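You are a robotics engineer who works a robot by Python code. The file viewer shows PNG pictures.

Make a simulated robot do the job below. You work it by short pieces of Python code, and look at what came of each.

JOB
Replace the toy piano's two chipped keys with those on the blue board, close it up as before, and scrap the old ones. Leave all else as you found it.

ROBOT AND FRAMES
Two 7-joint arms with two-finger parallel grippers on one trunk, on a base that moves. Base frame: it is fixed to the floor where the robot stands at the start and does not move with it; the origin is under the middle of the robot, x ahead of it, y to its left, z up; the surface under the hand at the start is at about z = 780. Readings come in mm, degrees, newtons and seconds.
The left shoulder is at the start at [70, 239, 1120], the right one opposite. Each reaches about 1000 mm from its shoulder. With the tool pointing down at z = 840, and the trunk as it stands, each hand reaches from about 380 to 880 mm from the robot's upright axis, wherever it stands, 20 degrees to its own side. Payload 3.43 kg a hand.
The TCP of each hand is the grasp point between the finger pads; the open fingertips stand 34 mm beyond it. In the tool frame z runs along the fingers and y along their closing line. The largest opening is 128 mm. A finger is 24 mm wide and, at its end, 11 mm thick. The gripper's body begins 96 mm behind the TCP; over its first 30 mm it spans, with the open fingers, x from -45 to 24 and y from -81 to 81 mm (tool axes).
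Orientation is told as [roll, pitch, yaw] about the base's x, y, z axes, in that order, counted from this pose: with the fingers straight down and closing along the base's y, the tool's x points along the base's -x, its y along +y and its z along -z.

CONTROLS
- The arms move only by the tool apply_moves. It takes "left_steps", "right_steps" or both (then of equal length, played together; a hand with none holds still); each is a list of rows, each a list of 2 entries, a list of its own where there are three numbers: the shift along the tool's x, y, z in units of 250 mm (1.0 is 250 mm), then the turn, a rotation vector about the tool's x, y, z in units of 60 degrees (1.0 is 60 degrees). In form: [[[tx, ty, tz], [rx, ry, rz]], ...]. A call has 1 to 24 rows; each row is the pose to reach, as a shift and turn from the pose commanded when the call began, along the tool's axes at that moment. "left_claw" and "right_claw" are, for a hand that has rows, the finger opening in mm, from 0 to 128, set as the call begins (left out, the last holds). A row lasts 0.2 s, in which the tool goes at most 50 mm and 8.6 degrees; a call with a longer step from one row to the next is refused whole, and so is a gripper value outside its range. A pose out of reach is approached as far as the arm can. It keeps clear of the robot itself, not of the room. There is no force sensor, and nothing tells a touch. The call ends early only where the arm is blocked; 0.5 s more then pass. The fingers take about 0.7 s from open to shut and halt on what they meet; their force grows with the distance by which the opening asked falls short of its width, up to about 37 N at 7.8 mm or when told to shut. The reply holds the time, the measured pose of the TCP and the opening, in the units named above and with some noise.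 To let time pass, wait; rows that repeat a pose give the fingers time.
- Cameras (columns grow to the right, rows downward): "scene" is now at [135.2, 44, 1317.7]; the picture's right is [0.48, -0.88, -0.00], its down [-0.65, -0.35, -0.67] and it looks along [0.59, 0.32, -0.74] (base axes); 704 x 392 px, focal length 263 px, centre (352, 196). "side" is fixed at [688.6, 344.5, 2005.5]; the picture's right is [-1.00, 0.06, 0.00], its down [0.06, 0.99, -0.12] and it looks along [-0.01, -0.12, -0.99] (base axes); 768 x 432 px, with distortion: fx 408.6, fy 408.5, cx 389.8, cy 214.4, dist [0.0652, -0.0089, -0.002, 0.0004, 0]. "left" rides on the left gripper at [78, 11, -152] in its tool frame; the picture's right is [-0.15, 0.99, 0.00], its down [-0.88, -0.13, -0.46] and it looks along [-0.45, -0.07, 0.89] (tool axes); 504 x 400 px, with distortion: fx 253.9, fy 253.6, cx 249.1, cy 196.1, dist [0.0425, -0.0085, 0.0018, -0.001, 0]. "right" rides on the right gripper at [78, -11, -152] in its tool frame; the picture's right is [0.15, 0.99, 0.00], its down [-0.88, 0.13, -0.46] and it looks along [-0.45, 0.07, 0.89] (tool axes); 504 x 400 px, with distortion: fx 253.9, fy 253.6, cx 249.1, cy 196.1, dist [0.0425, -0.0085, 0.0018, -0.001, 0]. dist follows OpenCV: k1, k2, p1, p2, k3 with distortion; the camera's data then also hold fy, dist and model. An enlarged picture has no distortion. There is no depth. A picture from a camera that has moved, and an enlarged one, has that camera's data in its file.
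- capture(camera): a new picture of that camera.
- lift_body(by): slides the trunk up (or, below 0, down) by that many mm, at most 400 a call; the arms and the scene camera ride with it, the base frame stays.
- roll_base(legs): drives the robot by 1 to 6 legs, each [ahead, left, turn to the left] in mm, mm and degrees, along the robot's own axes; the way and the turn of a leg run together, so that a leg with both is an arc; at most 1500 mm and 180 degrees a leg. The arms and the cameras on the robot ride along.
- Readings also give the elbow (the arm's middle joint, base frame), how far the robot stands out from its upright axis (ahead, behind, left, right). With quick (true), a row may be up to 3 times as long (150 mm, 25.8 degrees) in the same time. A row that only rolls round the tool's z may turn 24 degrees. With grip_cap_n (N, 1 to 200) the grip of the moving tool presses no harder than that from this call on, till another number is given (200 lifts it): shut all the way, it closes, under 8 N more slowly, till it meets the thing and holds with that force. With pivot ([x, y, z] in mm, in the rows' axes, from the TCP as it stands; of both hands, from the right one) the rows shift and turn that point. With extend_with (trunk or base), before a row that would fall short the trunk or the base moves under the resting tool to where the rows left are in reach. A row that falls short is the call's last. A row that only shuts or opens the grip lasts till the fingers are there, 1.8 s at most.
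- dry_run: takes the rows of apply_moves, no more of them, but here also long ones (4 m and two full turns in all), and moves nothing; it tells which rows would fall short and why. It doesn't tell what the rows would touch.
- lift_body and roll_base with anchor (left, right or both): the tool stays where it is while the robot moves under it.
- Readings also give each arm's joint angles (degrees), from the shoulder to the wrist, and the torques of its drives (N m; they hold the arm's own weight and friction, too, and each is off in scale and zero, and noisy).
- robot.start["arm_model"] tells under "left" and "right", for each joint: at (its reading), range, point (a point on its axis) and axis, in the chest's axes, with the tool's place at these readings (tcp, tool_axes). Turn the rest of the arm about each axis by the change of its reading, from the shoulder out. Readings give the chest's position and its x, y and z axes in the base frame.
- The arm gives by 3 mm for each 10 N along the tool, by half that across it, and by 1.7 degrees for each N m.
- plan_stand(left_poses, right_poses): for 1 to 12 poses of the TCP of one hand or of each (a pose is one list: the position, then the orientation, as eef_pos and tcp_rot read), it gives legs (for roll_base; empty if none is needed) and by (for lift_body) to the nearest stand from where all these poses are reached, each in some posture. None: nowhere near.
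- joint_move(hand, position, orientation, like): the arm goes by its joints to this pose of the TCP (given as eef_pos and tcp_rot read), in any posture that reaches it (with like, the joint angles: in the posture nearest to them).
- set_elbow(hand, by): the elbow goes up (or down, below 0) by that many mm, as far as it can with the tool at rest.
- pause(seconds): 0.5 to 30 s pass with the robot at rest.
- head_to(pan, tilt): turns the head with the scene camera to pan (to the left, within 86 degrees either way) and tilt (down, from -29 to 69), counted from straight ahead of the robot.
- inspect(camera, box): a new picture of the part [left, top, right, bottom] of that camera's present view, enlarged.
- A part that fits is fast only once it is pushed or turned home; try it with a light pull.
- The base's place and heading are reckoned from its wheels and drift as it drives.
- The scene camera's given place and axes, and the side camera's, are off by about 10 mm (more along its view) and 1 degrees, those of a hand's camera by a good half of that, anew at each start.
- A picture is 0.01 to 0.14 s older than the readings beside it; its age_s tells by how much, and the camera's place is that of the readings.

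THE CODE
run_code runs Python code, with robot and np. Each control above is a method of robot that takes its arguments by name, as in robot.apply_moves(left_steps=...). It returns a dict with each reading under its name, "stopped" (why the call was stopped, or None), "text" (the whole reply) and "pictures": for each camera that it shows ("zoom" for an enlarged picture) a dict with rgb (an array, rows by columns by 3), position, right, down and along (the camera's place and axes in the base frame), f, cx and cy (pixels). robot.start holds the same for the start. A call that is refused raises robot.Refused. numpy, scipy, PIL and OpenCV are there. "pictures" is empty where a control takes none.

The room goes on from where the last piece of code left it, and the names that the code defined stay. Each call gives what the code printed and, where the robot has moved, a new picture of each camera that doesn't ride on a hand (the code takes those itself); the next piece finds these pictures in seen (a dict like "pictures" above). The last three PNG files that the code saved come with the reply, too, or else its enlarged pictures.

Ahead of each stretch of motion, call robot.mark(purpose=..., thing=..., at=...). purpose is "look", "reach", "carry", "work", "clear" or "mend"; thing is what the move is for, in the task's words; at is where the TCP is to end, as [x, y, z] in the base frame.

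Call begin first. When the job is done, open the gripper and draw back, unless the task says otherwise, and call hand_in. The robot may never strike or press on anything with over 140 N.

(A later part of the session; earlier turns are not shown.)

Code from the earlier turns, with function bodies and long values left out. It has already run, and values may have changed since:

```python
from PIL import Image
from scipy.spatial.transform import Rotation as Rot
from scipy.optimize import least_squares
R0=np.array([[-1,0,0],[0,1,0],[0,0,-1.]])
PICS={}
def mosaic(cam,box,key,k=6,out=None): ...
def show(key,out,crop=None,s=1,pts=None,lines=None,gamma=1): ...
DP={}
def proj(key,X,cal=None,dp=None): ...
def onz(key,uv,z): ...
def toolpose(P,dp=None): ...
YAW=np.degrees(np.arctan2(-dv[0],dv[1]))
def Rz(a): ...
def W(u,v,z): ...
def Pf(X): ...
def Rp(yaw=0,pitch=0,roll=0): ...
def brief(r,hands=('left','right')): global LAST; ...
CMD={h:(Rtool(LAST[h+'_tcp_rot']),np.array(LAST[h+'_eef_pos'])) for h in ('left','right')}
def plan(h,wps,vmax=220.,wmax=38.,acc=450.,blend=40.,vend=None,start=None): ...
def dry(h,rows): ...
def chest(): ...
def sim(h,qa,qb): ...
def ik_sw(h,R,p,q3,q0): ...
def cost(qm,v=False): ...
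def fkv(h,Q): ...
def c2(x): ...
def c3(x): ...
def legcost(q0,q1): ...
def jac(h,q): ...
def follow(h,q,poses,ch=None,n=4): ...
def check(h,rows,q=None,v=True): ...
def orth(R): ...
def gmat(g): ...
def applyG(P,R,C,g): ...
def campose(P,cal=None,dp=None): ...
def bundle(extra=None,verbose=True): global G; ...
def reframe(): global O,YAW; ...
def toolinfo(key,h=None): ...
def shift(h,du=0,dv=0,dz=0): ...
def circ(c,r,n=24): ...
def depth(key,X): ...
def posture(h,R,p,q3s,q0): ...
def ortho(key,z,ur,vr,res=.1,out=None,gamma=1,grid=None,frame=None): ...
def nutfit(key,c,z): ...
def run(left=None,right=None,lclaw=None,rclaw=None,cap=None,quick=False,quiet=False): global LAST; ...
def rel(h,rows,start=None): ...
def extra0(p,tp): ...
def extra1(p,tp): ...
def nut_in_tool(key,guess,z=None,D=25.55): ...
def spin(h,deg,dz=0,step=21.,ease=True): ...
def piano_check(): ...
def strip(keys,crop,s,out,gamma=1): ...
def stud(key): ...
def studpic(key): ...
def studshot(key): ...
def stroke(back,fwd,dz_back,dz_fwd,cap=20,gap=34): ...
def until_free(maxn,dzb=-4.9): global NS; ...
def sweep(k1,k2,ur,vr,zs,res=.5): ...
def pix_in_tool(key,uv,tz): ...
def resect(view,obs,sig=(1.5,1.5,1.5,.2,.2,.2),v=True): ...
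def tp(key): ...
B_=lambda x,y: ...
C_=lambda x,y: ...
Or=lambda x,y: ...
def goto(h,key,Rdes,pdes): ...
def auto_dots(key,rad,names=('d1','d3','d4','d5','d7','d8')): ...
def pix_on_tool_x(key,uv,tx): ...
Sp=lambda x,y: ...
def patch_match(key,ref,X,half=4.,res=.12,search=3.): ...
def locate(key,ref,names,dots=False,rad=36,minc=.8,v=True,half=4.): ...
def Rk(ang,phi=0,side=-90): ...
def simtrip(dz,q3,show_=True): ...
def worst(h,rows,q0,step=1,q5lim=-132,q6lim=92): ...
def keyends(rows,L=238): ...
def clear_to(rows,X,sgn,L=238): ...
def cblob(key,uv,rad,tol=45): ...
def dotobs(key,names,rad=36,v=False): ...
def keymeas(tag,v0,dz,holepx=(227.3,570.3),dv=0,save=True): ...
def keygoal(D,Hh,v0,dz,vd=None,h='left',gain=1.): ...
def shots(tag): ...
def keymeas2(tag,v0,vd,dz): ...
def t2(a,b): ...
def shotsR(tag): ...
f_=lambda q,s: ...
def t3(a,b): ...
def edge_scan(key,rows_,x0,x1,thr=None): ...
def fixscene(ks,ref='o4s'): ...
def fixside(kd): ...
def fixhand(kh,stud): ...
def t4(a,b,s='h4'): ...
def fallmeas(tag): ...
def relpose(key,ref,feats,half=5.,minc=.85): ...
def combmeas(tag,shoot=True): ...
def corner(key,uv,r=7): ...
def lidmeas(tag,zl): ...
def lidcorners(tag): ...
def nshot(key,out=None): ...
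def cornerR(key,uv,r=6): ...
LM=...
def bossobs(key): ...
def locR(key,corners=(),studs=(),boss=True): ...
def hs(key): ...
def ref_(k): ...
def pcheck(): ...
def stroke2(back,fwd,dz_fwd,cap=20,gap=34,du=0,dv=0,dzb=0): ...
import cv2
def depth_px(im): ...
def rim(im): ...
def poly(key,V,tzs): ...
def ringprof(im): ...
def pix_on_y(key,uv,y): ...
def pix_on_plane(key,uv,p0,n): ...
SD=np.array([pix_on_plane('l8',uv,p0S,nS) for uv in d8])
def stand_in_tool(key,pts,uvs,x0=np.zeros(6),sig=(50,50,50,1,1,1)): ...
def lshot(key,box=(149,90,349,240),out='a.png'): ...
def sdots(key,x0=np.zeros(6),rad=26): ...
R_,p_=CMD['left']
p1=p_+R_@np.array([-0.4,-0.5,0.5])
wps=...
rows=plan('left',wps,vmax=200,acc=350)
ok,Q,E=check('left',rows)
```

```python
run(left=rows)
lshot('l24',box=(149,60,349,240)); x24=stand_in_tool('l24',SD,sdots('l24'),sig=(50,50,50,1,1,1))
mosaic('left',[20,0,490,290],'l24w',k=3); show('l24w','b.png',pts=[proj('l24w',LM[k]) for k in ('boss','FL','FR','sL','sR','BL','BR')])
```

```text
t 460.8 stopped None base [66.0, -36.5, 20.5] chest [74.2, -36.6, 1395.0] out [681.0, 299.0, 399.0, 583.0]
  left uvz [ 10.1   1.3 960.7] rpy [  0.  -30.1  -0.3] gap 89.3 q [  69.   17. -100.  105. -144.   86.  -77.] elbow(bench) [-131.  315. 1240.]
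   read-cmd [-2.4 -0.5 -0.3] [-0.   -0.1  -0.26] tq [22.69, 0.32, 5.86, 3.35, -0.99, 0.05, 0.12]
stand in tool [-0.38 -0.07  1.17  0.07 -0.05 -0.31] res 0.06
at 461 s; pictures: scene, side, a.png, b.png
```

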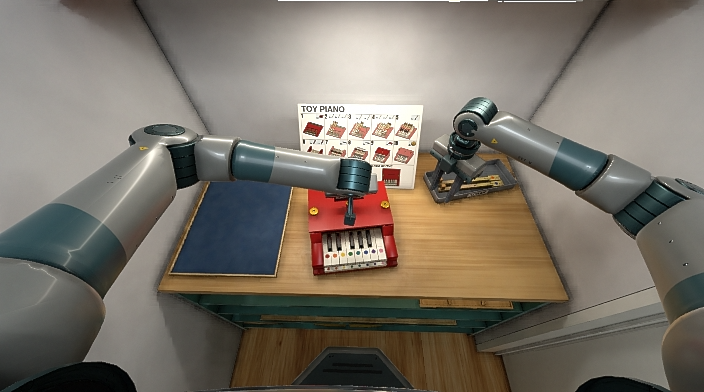

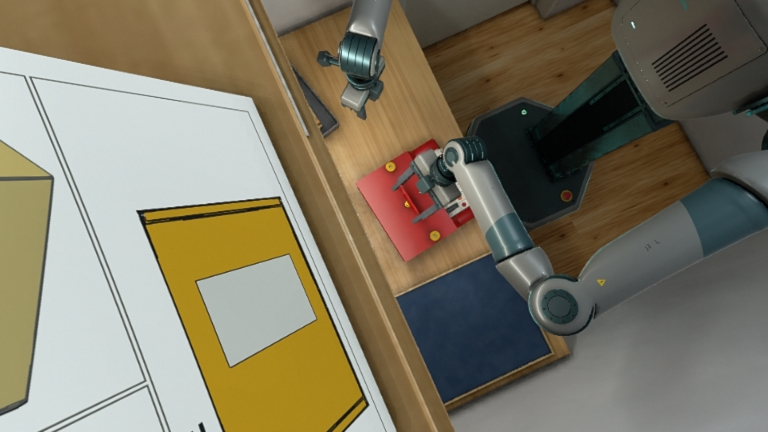

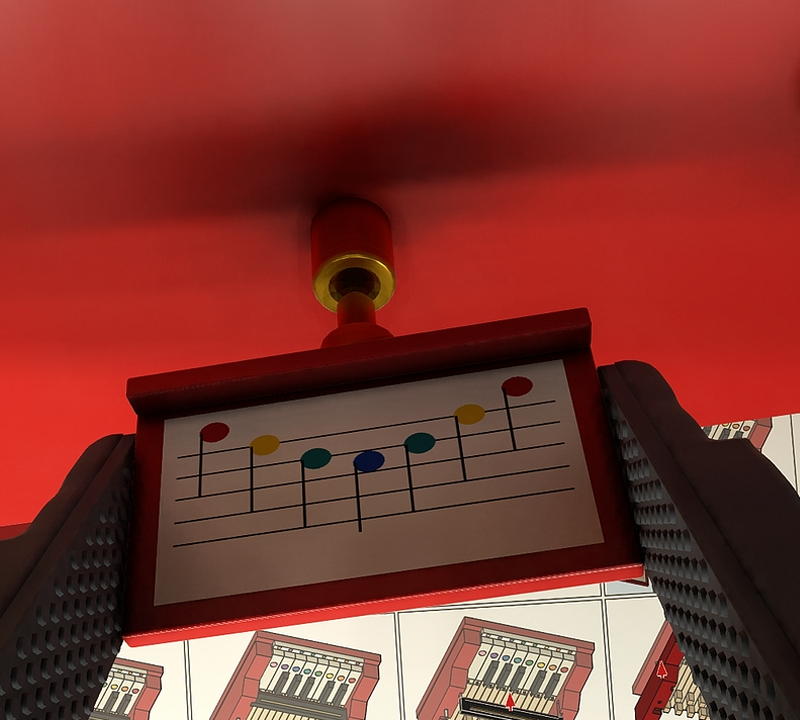

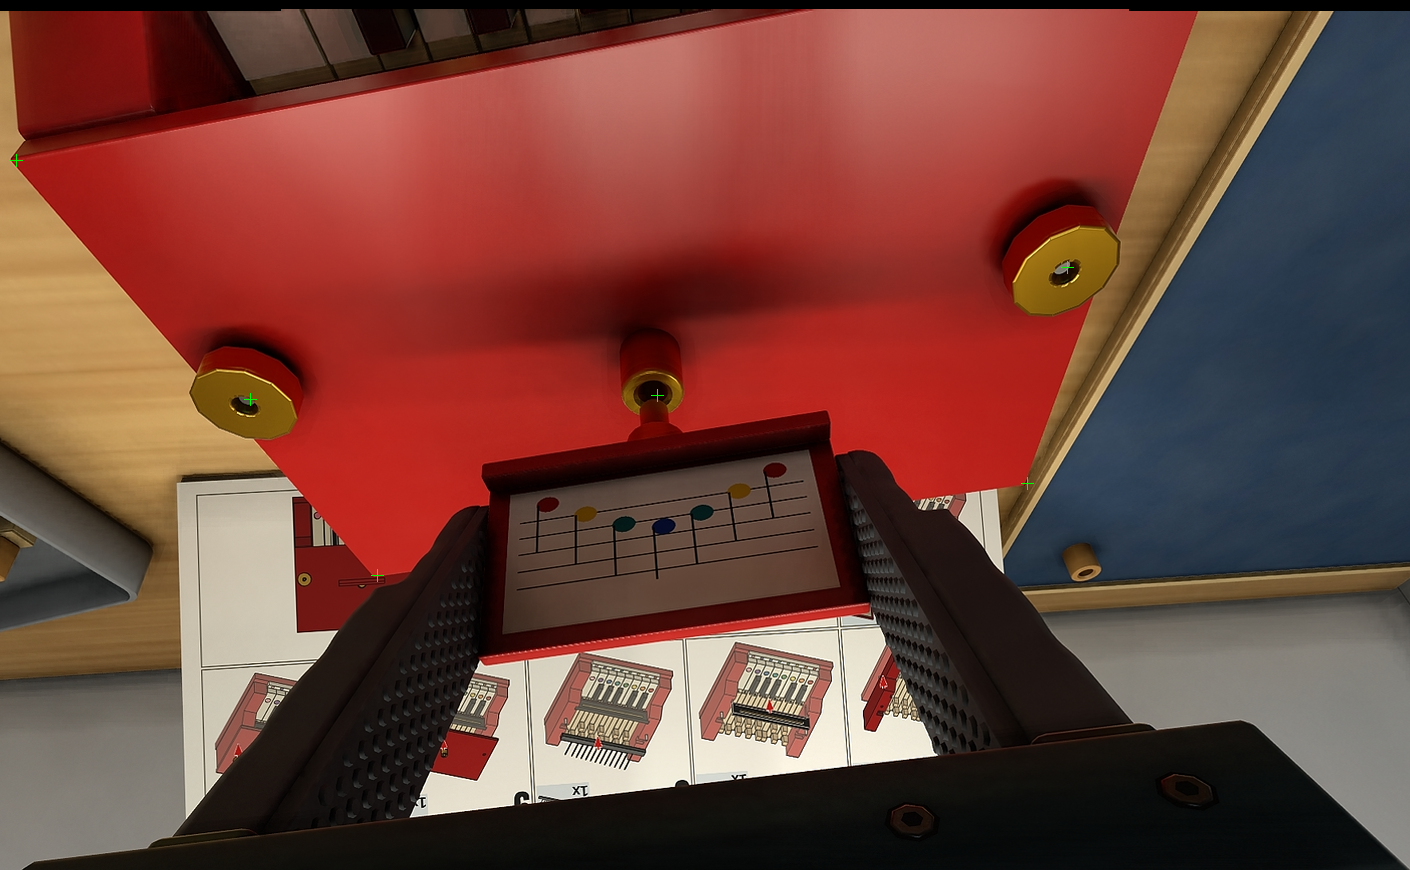

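```python
for k in ('l0','l1','l2','l3','l6','l7'):
    P=PICS[k]; Rt,pt=toolpose(P); print(k,P['rgb'].shape,round(P['f']),round(P['cx']),round(P['cy']),Pf(pt).round(1),Rot.from_matrix(Rz(-YAW)@Rt@R0.T).as_euler('xyz',degrees=True).round(1))
show('l2','a.png'); show('l3','b.png'); show('l1','c.png')
```

```text
l0 (1000, 1080, 3) 1016 996 744 [  80.2  360.9 1162.3] [ -0.1  -0.1 -28.7]
l1 (1040, 880, 3) 1016 116 784 [  80.2  360.9 1162.3] [ -0.1  -0.1 -28.7]
l2 (810, 1140, 3) 762 567 588 [ -25.1    2.1 1004.2] [ -0.2 -30.    0.5]
l3 (750, 870, 3) 762 417 468 [ 11.9  -1.4 942.4] [  0.1 -30.3   0.1]
l6 (720, 800, 3) 1016 396 544 [290.8 232.7 879.5] [ -0.1 -30.1  -7.8]
l7 (420, 540, 3) 1523 295 637 [294.8 235.6 871.6] [ -0.1 -30.1  -7.6]
at 461 s; pictures: a.png, b.png, c.png
```

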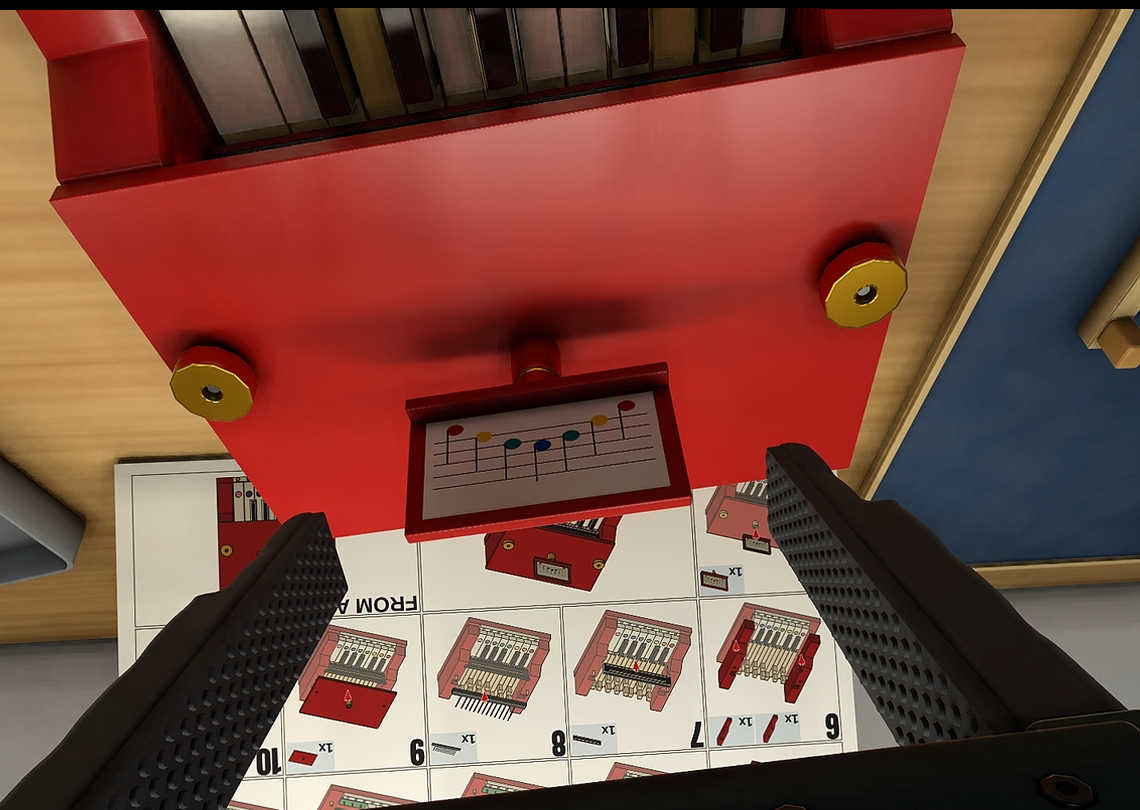

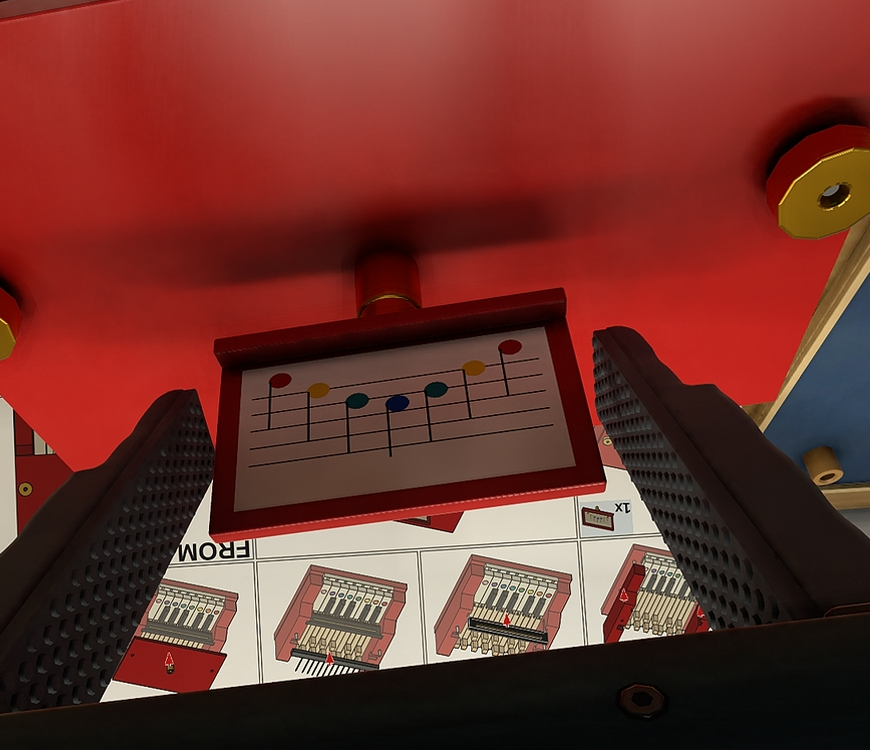

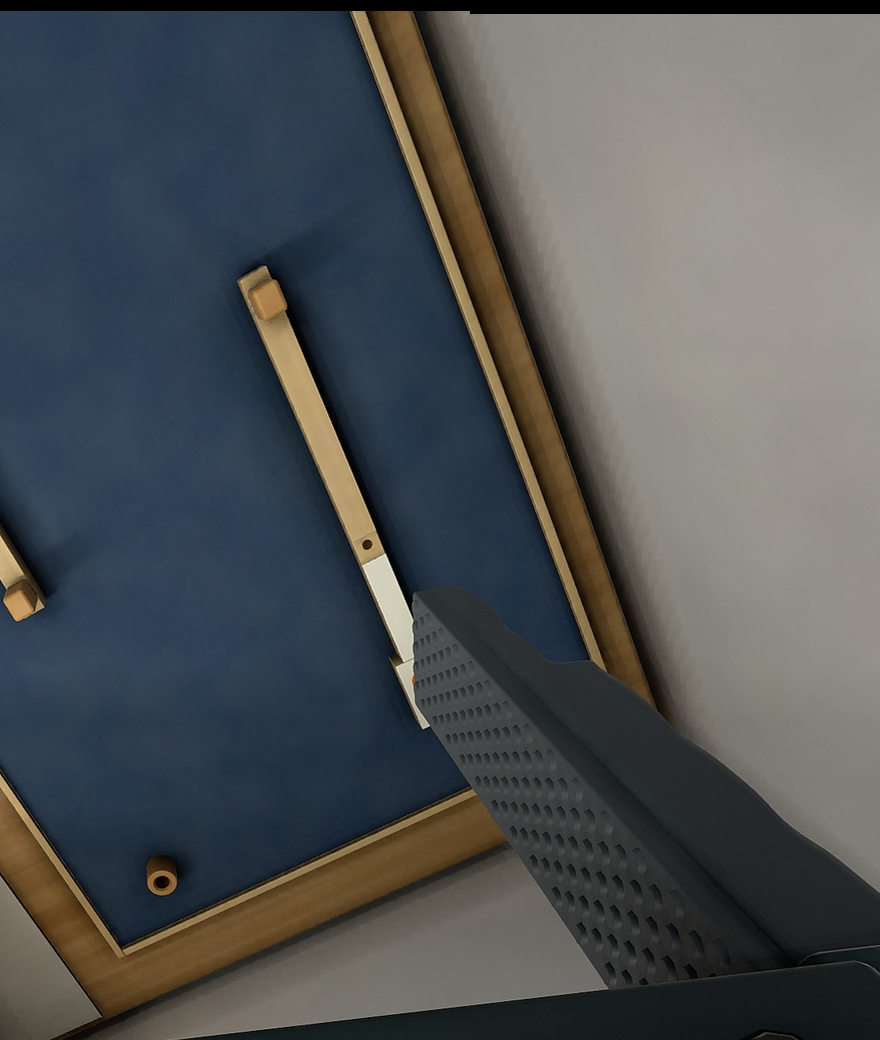

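```python
def nutc(key,X):
    """centre of a nut's top face from its outline (gold on red), back-projected"""
    uv=proj(key,X); a=PICS[key]['rgb'].astype(np.float32); rad=85; x0,y0=int(uv[0])-rad,int(uv[1])-rad
    sub=cv2.resize(a[y0:y0+2*rad,x0:x0+2*rad],None,fx=3,fy=3,interpolation=cv2.INTER_CUBIC)
    r,g,b=sub[...,0],sub[...,1],sub[...,2]; m=((g>0.55*r)&(b<0.35*g+4)&(g>25)).astype(np.uint8)
    m=cv2.morphologyEx(m,cv2.MORPH_OPEN,np.ones((5,5),np.uint8))
    n,lab,st,ce=cv2.connectedComponentsWithStats(m); k=1+np.argmax(st[1:,4])
    cs,_=cv2.findContours((lab==k).astype(np.uint8),cv2.RETR_EXTERNAL,cv2.CHAIN_APPROX_NONE); c=max(cs,key=len)[:,0]
    P=np.array([onz(key,((q[0]+.5)/3-.5+x0,(q[1]+.5)/3-.5+y0),X[2]) for q in c[::6]])
    s=least_squares(lambda z:np.hypot(P[:,0]-z[0],P[:,1]-z[1])-z[2],[X[0],X[1],13],loss='soft_l1',f_scale=.3)
    return proj(key,np.array([s.x[0],s.x[1],X[2]])),round(s.x[2],2),round(np.std(s.fun),2)
NR,NL=W(0.05,-112.55,891.6),W(0.05,112.3,891.6)
res={}
for key,dv,cor in (('l2',-0.8,('FR','FL','BL')),('l24w',0,('FR','BL'))):
    DP[key]=np.zeros(6); obs=[]
    for X in (NR,NL):
        q,r_,sd=nutc(key,X); print(key,q.round(1),r_,sd); obs.append((key,X,q))
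    resect(key,obs,sig=(3,3,3,.15,.15,.15)); tp(key)
    print('corners proj',[(n,proj(key,LM[n]+Rz(YAW)@[0,dv,0]).round(1).tolist()) for n in cor])
d2=np.array([cblob('l2',uv,14,tol=24)[0] for uv in [(456,430),(485,437),(514,444),(543,445),(571,436),(600,420),(627,405)]])
x2=stand_in_tool('l2',SD,d2,x0=np.array([0,0,73,0,0,0.]),sig=(50,50,50,.3,.3,.3))
def standpose(key,x):
    Rt,pt=toolpose(PICS[key]); Rs=Rt@Rot.from_rotvec(np.radians(x[3:])).as_matrix(); ps=pt+Rt@x[:3]
    print(key,'stand origin',Pf(ps).round(2),'peg',Pf(ps+Rs@np.array([19,0,42.])).round(2),Rot.from_matrix(Rz(-YAW)@Rs@R0.T).as_euler('xyz',degrees=True).round(2)); return Rs,ps
S0=standpose('l2',x2); S1=standpose('l24w',x24)
print('boss seen at',Pf(onz('l24w',bossobs('l24w'),895.5)).round(2) if bossobs('l24w') is not None else None)
show('l24w','a.png',crop=(590,310,720,450),s=6,lines=[[proj('l24w',p) for p in circ(LM['boss'],8.5)],[proj('l24w',p) for p in circ(LM['boss'],4.2)]])
```

```text
l2 [211.6 393.7] 12.66 0.26
l2 [865.7 295.2] 12.65 0.27
resect l2 [ 0.77 -0.59 -0.1   0.01  0.    0.03] res [[0.0, -0.1], [0.0, 0.1]]
tool [ -25.22    2.12 1003.91] [ -0.21 -29.99   0.48] cmd [ 12.5   1.8 961. ]
corners proj [('FR', [51.3, 202.1]), ('FL', [965.3, 47.8]), ('BL', [848.4, 467.9])]
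l24w [244.3 406.3] 12.65 0.22
l24w [1065.5  273.2] 12.76 0.28
resect l24w [ 1.21  0.09 -0.11  0.    0.01  0.02] res [[0.0, -0.1], [0.0, 0.1]]
tool [ 10.31   0.81 961.62] [ -0.02 -30.21  -0.25] cmd [ 12.5   1.8 961. ]
corners proj [('FR', [11.5, 160.2]), ('BL', [1024.2, 482.8])]
stand in tool [-0.5  -2.58 72.52 -0.11 -0.03  0.31] res 0.26
l2 stand origin [ 11.48  -0.41 941.36] peg [ 16.04  -0.33 895.49] [  0.09 -30.02   0.12]
l24w stand origin [ 11.22   0.73 960.8 ] peg [ 15.98   0.55 914.95] [ -0.27 -30.26   0.11]
boss seen at None
at 461 s; pictures: a.png
```

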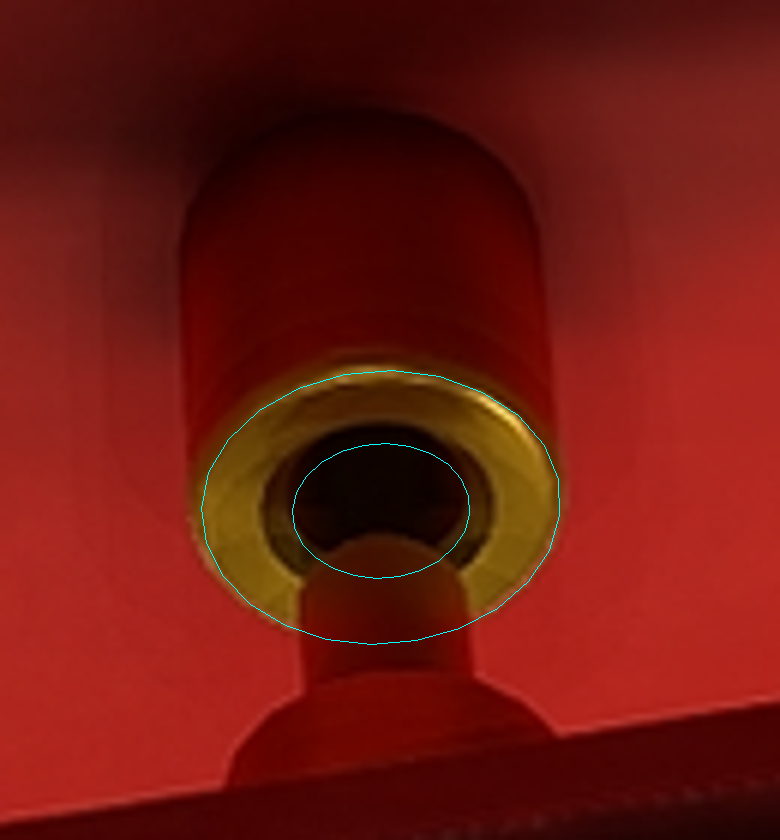

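```python
def where(key):
    mosaic('left',[20,0,490,290],key,k=3); DP[key]=np.zeros(6)
    obs=[(key,X,nutc(key,X)[0]) for X in (NR,NL)]; resect(key,obs,sig=(3,3,3,.15,.15,.15)); tp(key)
    x=stand_in_tool(key,SD,sdots(key,x24,rad=20),x0=x24,sig=(50,50,50,1,1,1)); return standpose(key,x)
R_,p_=CMD['left']; p1=shift('left',0,-0.6,-9)
run(left=[(R_,p_+(p1-p_)*s) for s in (.1,.3,.55,.8,.95,1)])
where('l25'); show('l25','a.png',crop=(560,310,760,480),s=4)
```

```text
t 462.2 stopped None base [66.0, -36.5, 20.5] chest [74.2, -36.6, 1395.0] out [681.0, 299.0, 399.0, 583.0]
  left uvz [ 10.2   0.2 953.1] rpy [  0.  -30.1  -0.3] gap 89.3 q [  68.   17. -101.  105. -145.   86.  -77.] elbow(bench) [-133.  316. 1236.]
   read-cmd [-2.3 -1.   1.1] [-0.   -0.1  -0.26] tq [23.33, -0.1, 5.15, 2.67, -0.64, 0.14, 0.06]
resect l25 [ 0.47  1.26  0.26 -0.01  0.02 -0.06] res [[0.0, 0.2], [-0.0, -0.1]]
tool [ 10.7    1.   954.01] [  0.03 -30.16  -0.26] cmd [ 12.5   1.2 952. ]
stand in tool [-0.99 -0.46  1.05 -0.76  1.36 -0.55] res 2.12
l25 stand origin [ 12.08   0.54 953.61] peg [ 15.66   0.91 907.65] [  0.47 -28.8    0.38]
at 462 s; pictures: scene, side, a.png
```

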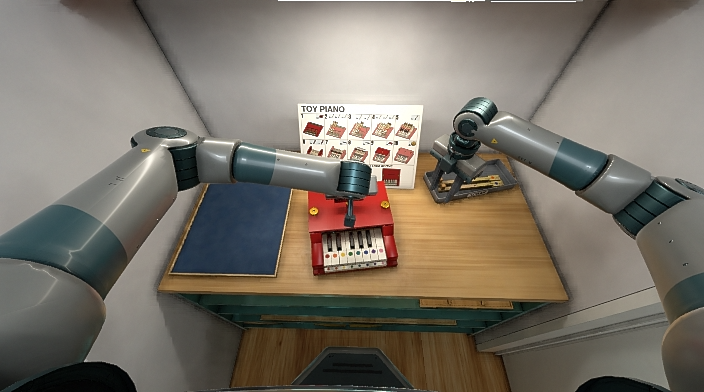

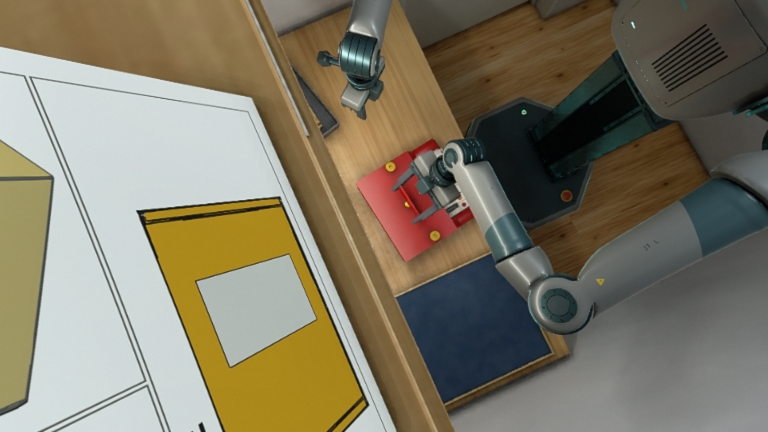

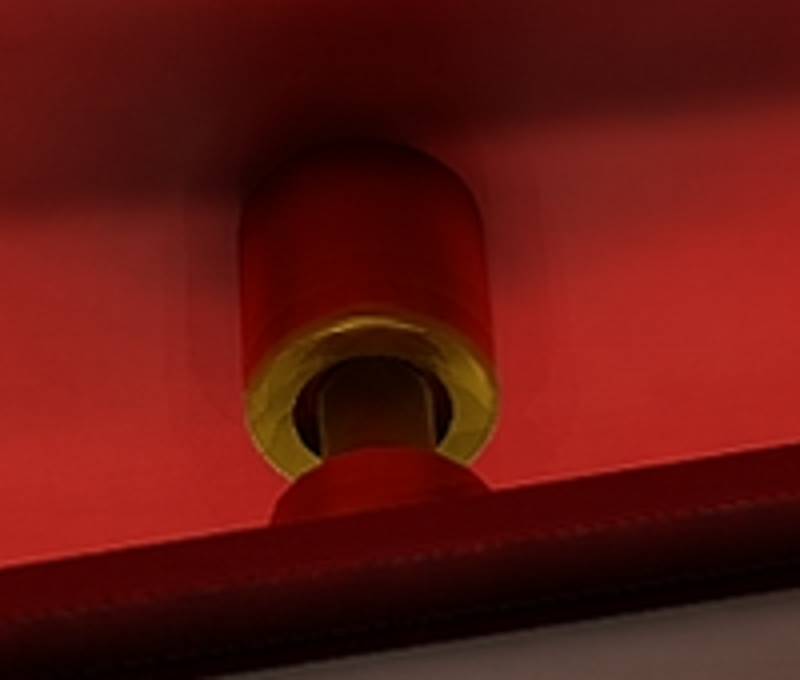

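```python
R_,p_=CMD['left']; p1=shift('left',0,0,-13.5)
run(left=[(R_,p_+(p1-p_)*s) for s in (.1,.3,.52,.72,.88,.97,1)])
mosaic('left',[20,0,490,290],'l26w',k=3); DP['l26w']=np.zeros(6)
resect('l26w',[('l26w',X,nutc('l26w',X)[0]) for X in (NR,NL)],sig=(3,3,3,.15,.15,.15)); tp('l26w')
lshot('l26',out=None); DP['l26']=DP['l26w']; x26=stand_in_tool('l26',SD,sdots('l26',x24),x0=x24,sig=(50,50,50,1,1,1)); standpose('l26w',x26)
A=PICS['l26']['rgb'][100:290,254:474]; B=PICS['l4']['rgb'][100:290,250:470]
Image.fromarray(np.clip(np.hstack([A,B]).astype(float)*1.7,0,255).astype(np.uint8)).resize((1760,760),Image.BICUBIC).save('a.png')
```

```text
t 463.6 stopped None base [66.1, -36.5, 20.5] chest [74.9, -36.9, 1395.0] out [681.0, 299.0, 396.0, 584.0]
  left uvz [  9.9  -0.3 941.6] rpy [  0.3 -29.9  -0.5] gap 89.3 q [  68.   17. -101.  103. -146.   85.  -77.] elbow(bench) [-134.  314. 1226.]
   read-cmd [-2.6 -1.5  3.1] [ 0.26  0.1  -0.31] tq [21.7, 1.03, 4.97, 3.09, -0.4, 0.51, 0.14]
resect l26w [-0.19  0.58  0.58 -0.01 -0.    0.01] res [[0.0, -0.0], [-0.0, 0.0]]
tool [ 10.91   0.51 942.54] [  0.32 -30.11  -0.39] cmd [ 12.5   1.2 938.5]
stand in tool [-0.61 -0.3   0.85 -0.57  0.67 -0.58] res 2.04
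l26w stand origin [ 11.87   0.21 942.11] peg [ 15.96   0.64 896.19] [  0.56 -29.44   0.28]
at 464 s; pictures: scene, side, a.png
```

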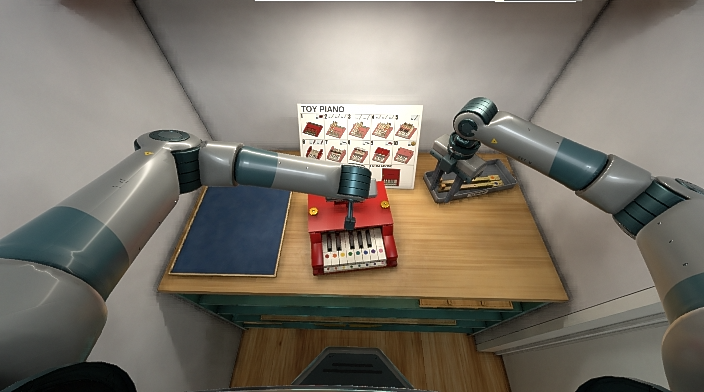

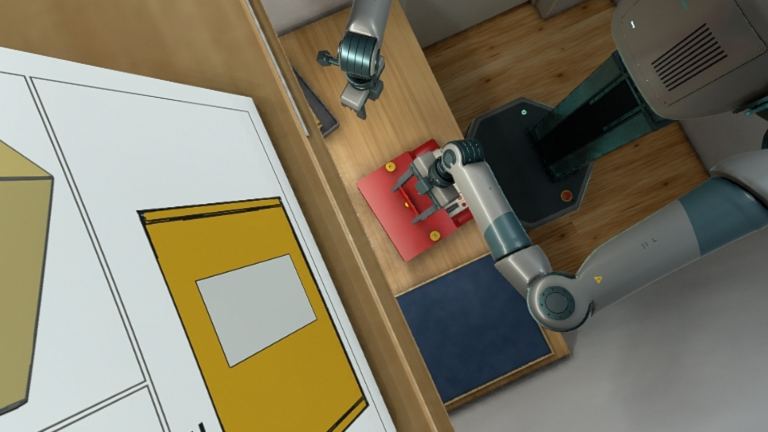

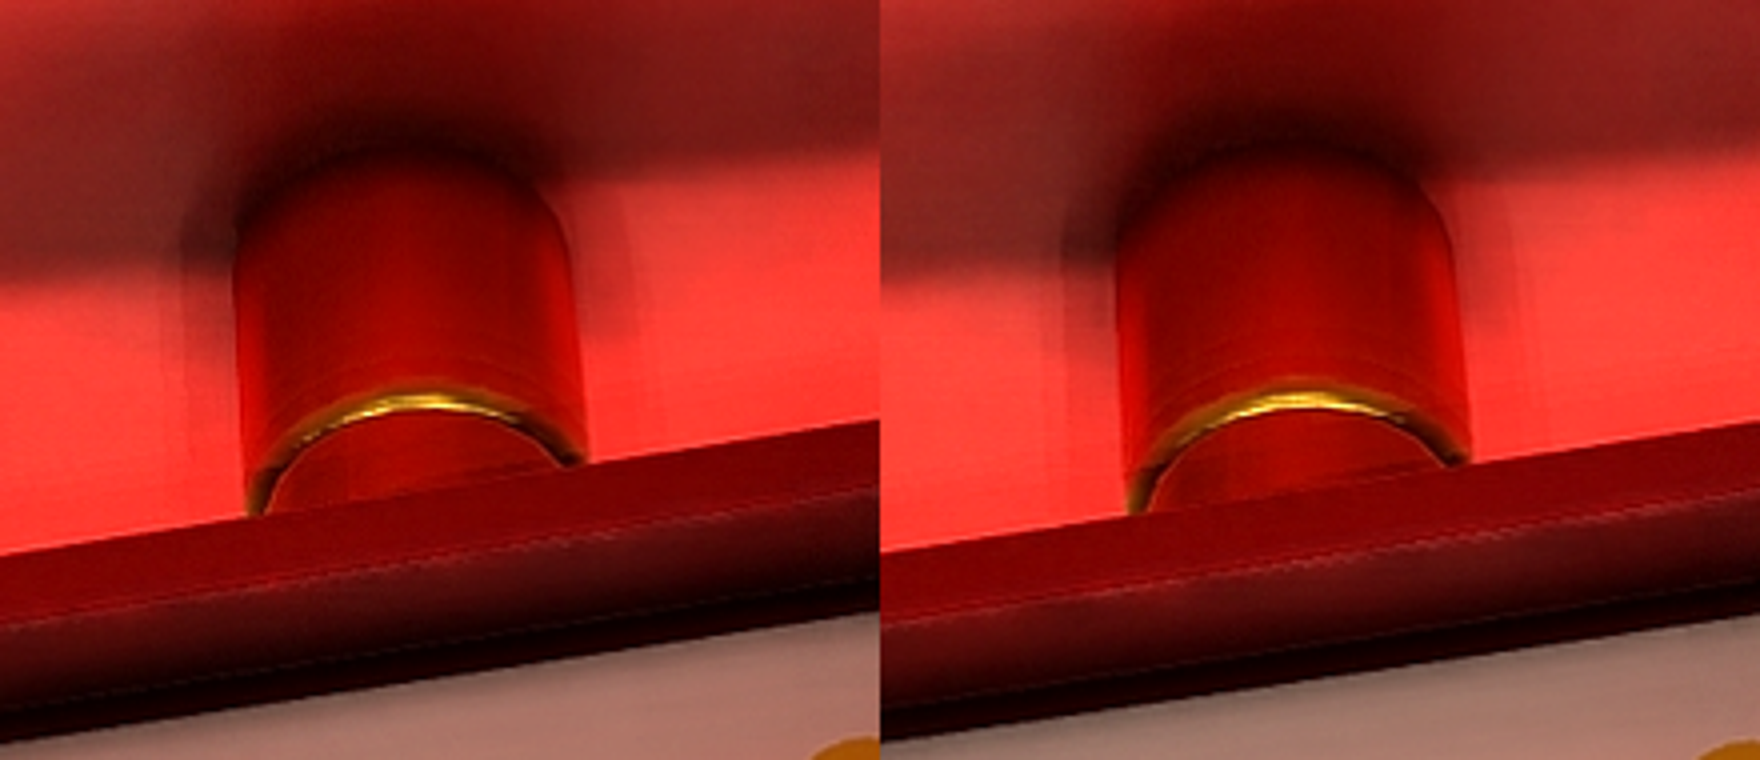

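```python
R_,p_=CMD['left']; p1=shift('left',0,0,2.5); Rc,pc=chest()
for end in ((-10,110,1060),(20,150,1050),(50,170,1050),(60,150,1040)):
    rows=[(R_,(p_+p1)/2),(R_,p1)]+plan('left',[(R_,p1-R_[:,2]*75,20,150),(Rp(-4,28),W(*end))],start=(R_,p1),acc=350)
    ok,Q,E=check('left',rows); print(end,ok)
```

```text
left 10 rows; end q [  77.   35.  -97.  125. -135.   88.  -83.] margins [93. 40. 46. 19. 19. 22. 89.] elbow b 313.0 435.0 zmin 1228.0 end elbow [-158.  435. 1309.]
(-10, 110, 1060) True
left 11 rows; end q [  77.   40.  -98.  122. -135.   82.  -88.] margins [93. 40. 46. 22. 19. 23. 84.] elbow b 313.0 470.0 zmin 1228.0 end elbow [-180.  470. 1315.]
(20, 150, 1050) True
left 12 rows; end q [  78.   42.  -97.  118. -134.   77.  -93.] margins [92. 40. 46. 26. 19. 23. 79.] elbow b 313.0 483.0 zmin 1228.0 end elbow [-188.  483. 1322.]
(50, 170, 1050) False
left 12 rows; end q [  77.   39.  -97.  115. -134.   77.  -93.] margins [93. 40. 46. 28. 19. 23. 79.] elbow b 313.0 464.0 zmin 1228.0 end elbow [-176.  464. 1315.]
(60, 150, 1040) True
at 464 s; pictures: none, as the robot has not moved
```

```python
end=W(10,125,1050)
robot.mark(purpose='clear',thing='music stand',at=end.round(1).tolist())
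rows=[(R_,(p_+p1)/2),(R_,p1)]+plan('left',[(R_,p1-R_[:,2]*75,20,150),(Rp(-4,28),end)],start=(R_,p1),acc=350)
assert check('left',rows)[0]
run(left=rows,lclaw=110)
mosaic('scene',[300,170,405,282],'sEnd',k=6,out='a.png'); mosaic('side',[345,130,495,270],'dEnd',k=6,out='b.png')
mosaic('left',[0,0,490,290],'lEnd',k=3,out='c.png'); pcheck()
```

```text
left 11 rows; end q [  77.   37.  -97.  122. -135.   84.  -86.] margins [93. 40. 46. 22. 19. 23. 86.] elbow b 313.0 448.0 zmin 1228.0 end elbow [-166.  448. 1310.]
t 467.2 stopped None base [66.0, -36.5, 20.5] chest [73.4, -35.6, 1394.3] out [681.0, 299.0, 538.0, 582.0]
  left uvz [   8.4  124.  1049.9] rpy [  0. -28.  -4.] gap 110.1 q [  77.   36.  -98.  123. -135.   85.  -85.] elbow(bench) [-167.  450. 1308.]
   read-cmd [-1.6 -1.  -0.1] [0.   0.   0.04] tq [22.49, 0.87, 5.93, 2.68, -0.73, -0.03, 0.1]
piano dots moved [[0.02, -0.07], [0.05, -0.1], [0.05, -0.13], [0.08, -0.15]]
at 467 s; pictures: scene, side, a.png, b.png, c.png
```

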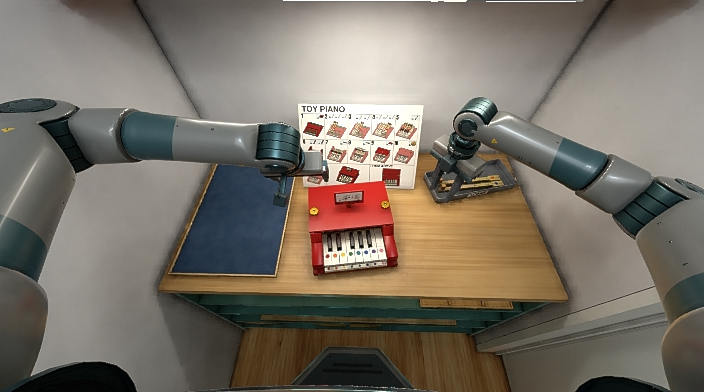

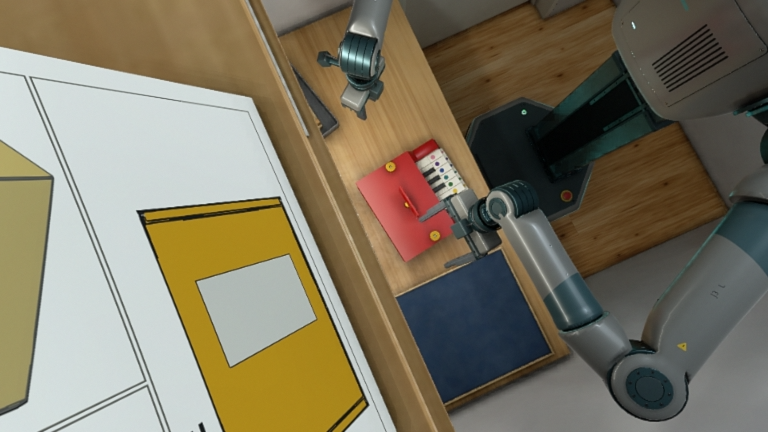

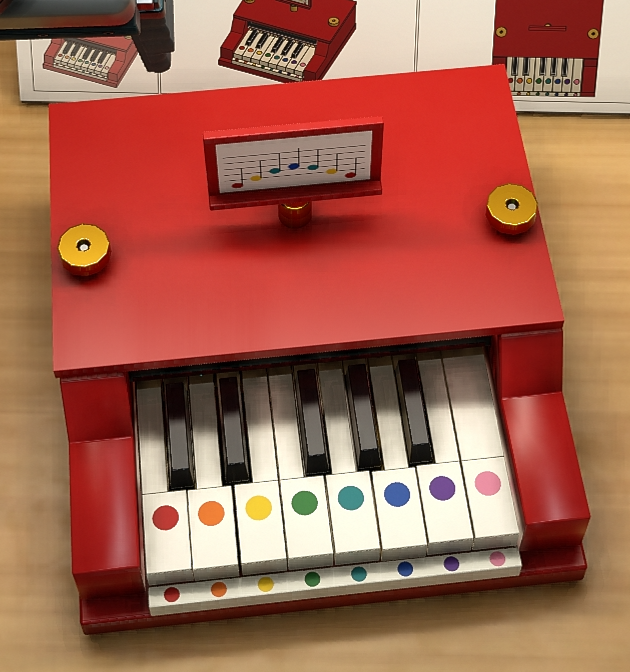

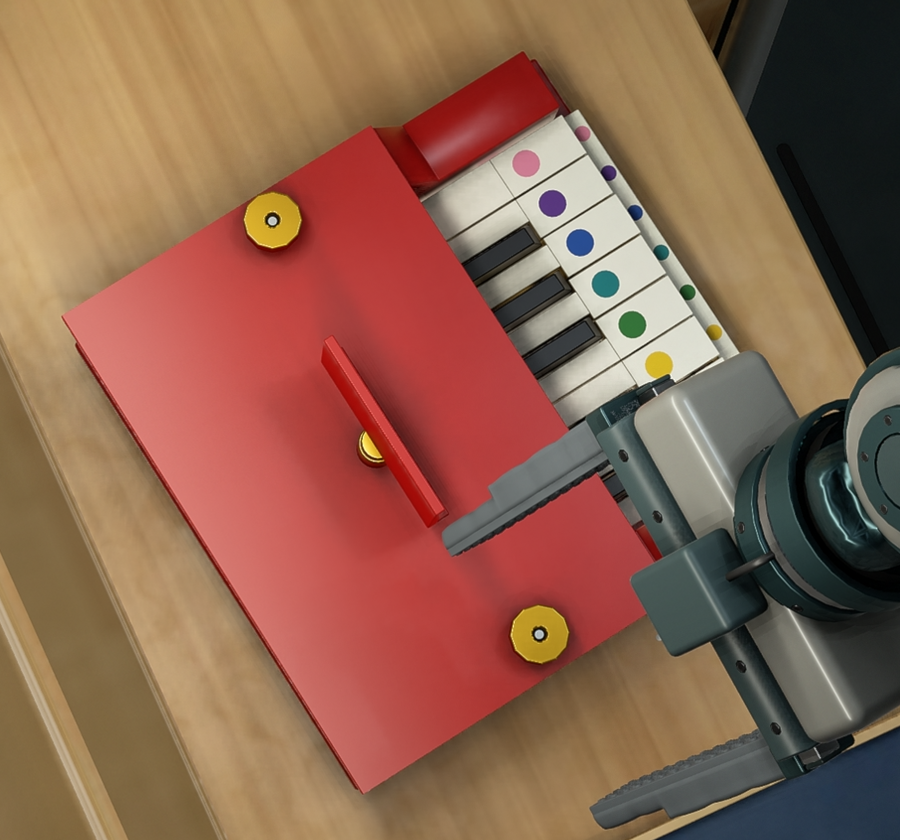

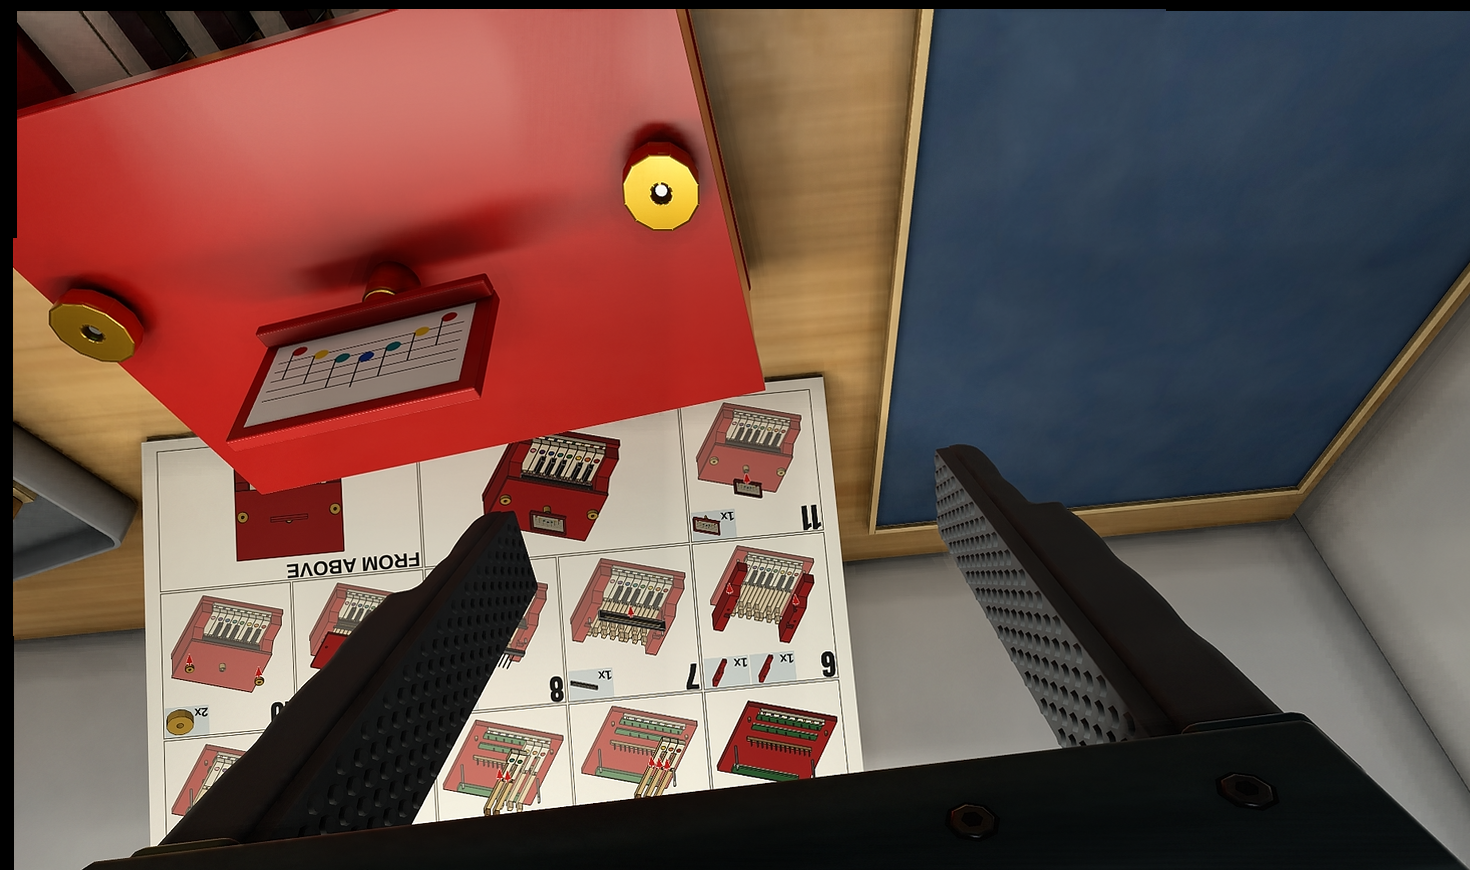

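```python
def warp_to(src,ref):
    P,Q=PICS[src],PICS[ref]; s=Q['f']/P['f']; M=np.array([[s,0,Q['cx']-s*P['cx']],[0,s,Q['cy']-s*P['cy']]])
    return cv2.warpAffine(P['rgb'],M,Q['rgb'].shape[1::-1],flags=cv2.INTER_CUBIC)
Image.fromarray(np.hstack([warp_to('sd2','dEnd'),PICS['dEnd']['rgb']])).save('a.png')
show('s2a','b.png')
mosaic('scene',[410,140,530,215],'sTray',k=6); show('sTray','c.png',s=1.6)
DP['lEnd']=np.zeros(6); resect('lEnd',[('lEnd',X,nutc('lEnd',X)[0]) for X in (NR,NL)],sig=(3,3,3,.15,.15,.15))
dE=np.array([cblob('lEnd',uv,12,tol=26)[0] for uv in [(299,351),(320,354),(342,357),(367,356),(393,346),(421,331),(449,316)]])
Rt,pt=toolpose(PICS['lEnd']); x0=np.r_[(S0[1]-pt)@Rt,np.degrees(Rot.from_matrix(Rt.T@S0[0]).as_rotvec())]
standpose('lEnd',stand_in_tool('lEnd',SD,dE,x0=x0,sig=(50,50,50,2,2,2))); standpose('l2',x2);
```

```text
resect lEnd [ 0.73 -1.77 -1.84  0.02  0.09 -0.44] res [[0.1, 0.8], [-0.1, -0.8]]
stand in tool [  42.4  -122.72  100.01   -2.96   -3.38   -3.32] res 0.13
lEnd stand origin [  8.83   1.32 942.65] peg [ 14.52   1.77 896.91] [  0.55 -31.43   0.41]
l2 stand origin [ 11.48  -0.41 941.36] peg [ 16.04  -0.33 895.49] [  0.09 -30.02   0.12]
at 467 s; pictures: a.png, b.png, c.png
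```

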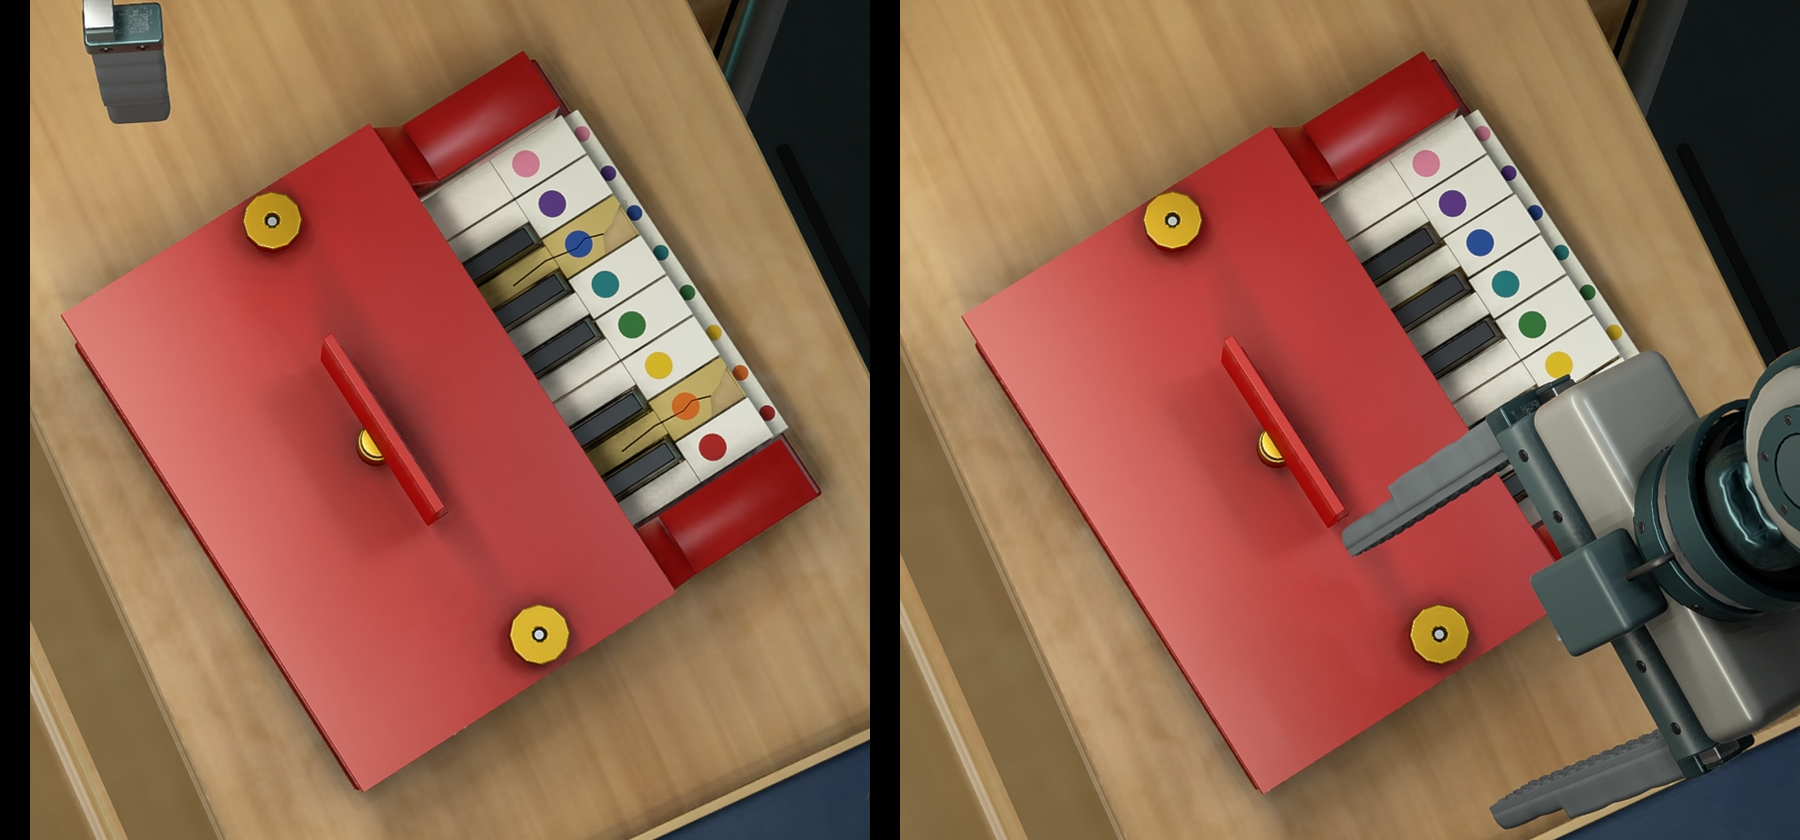

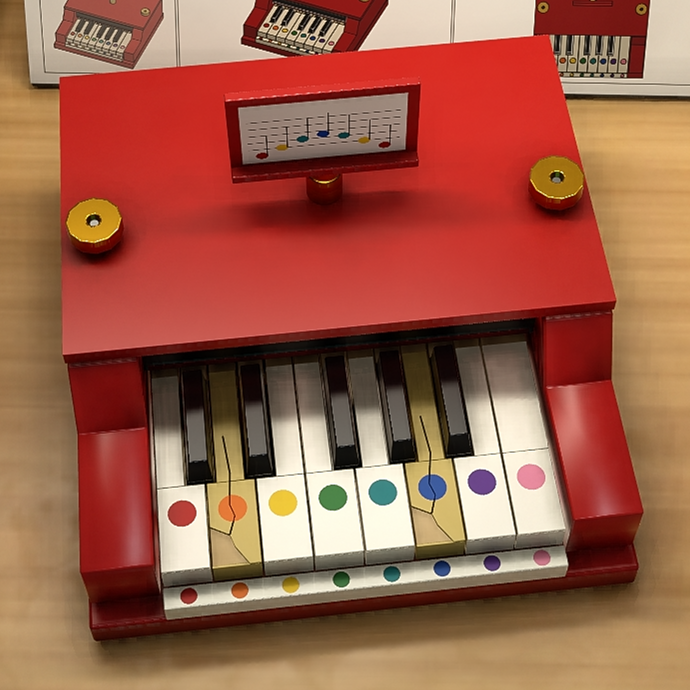

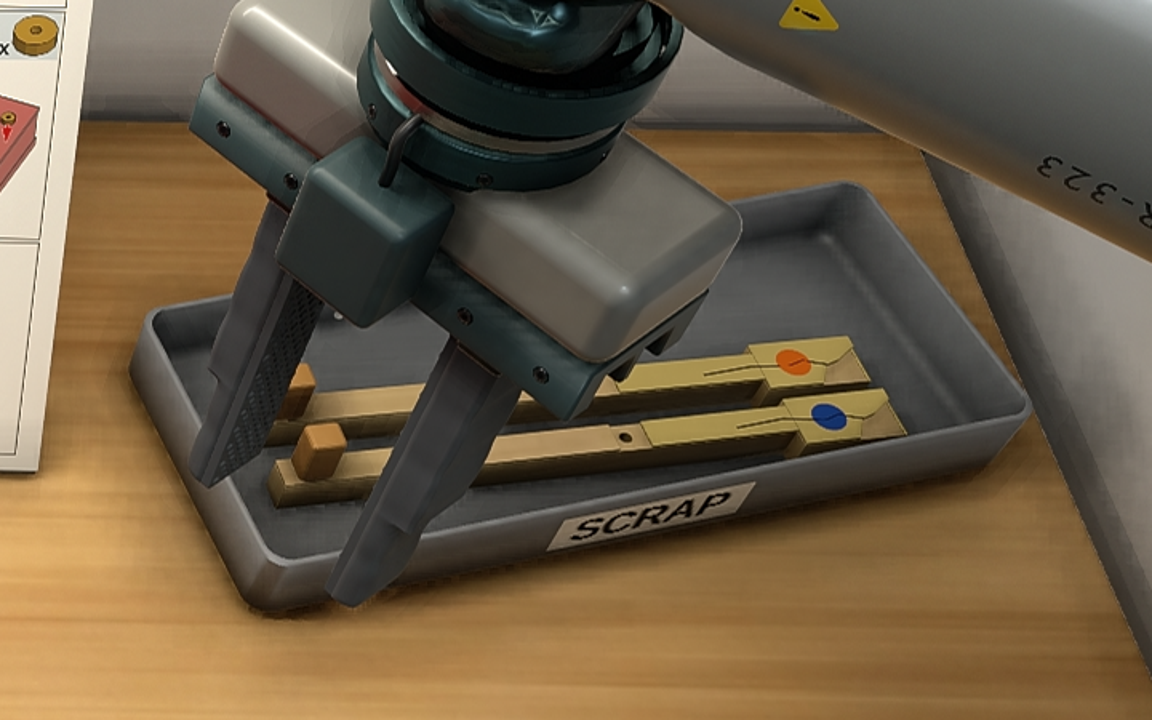

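Request:
hand_in()

```text
Handed in.
```

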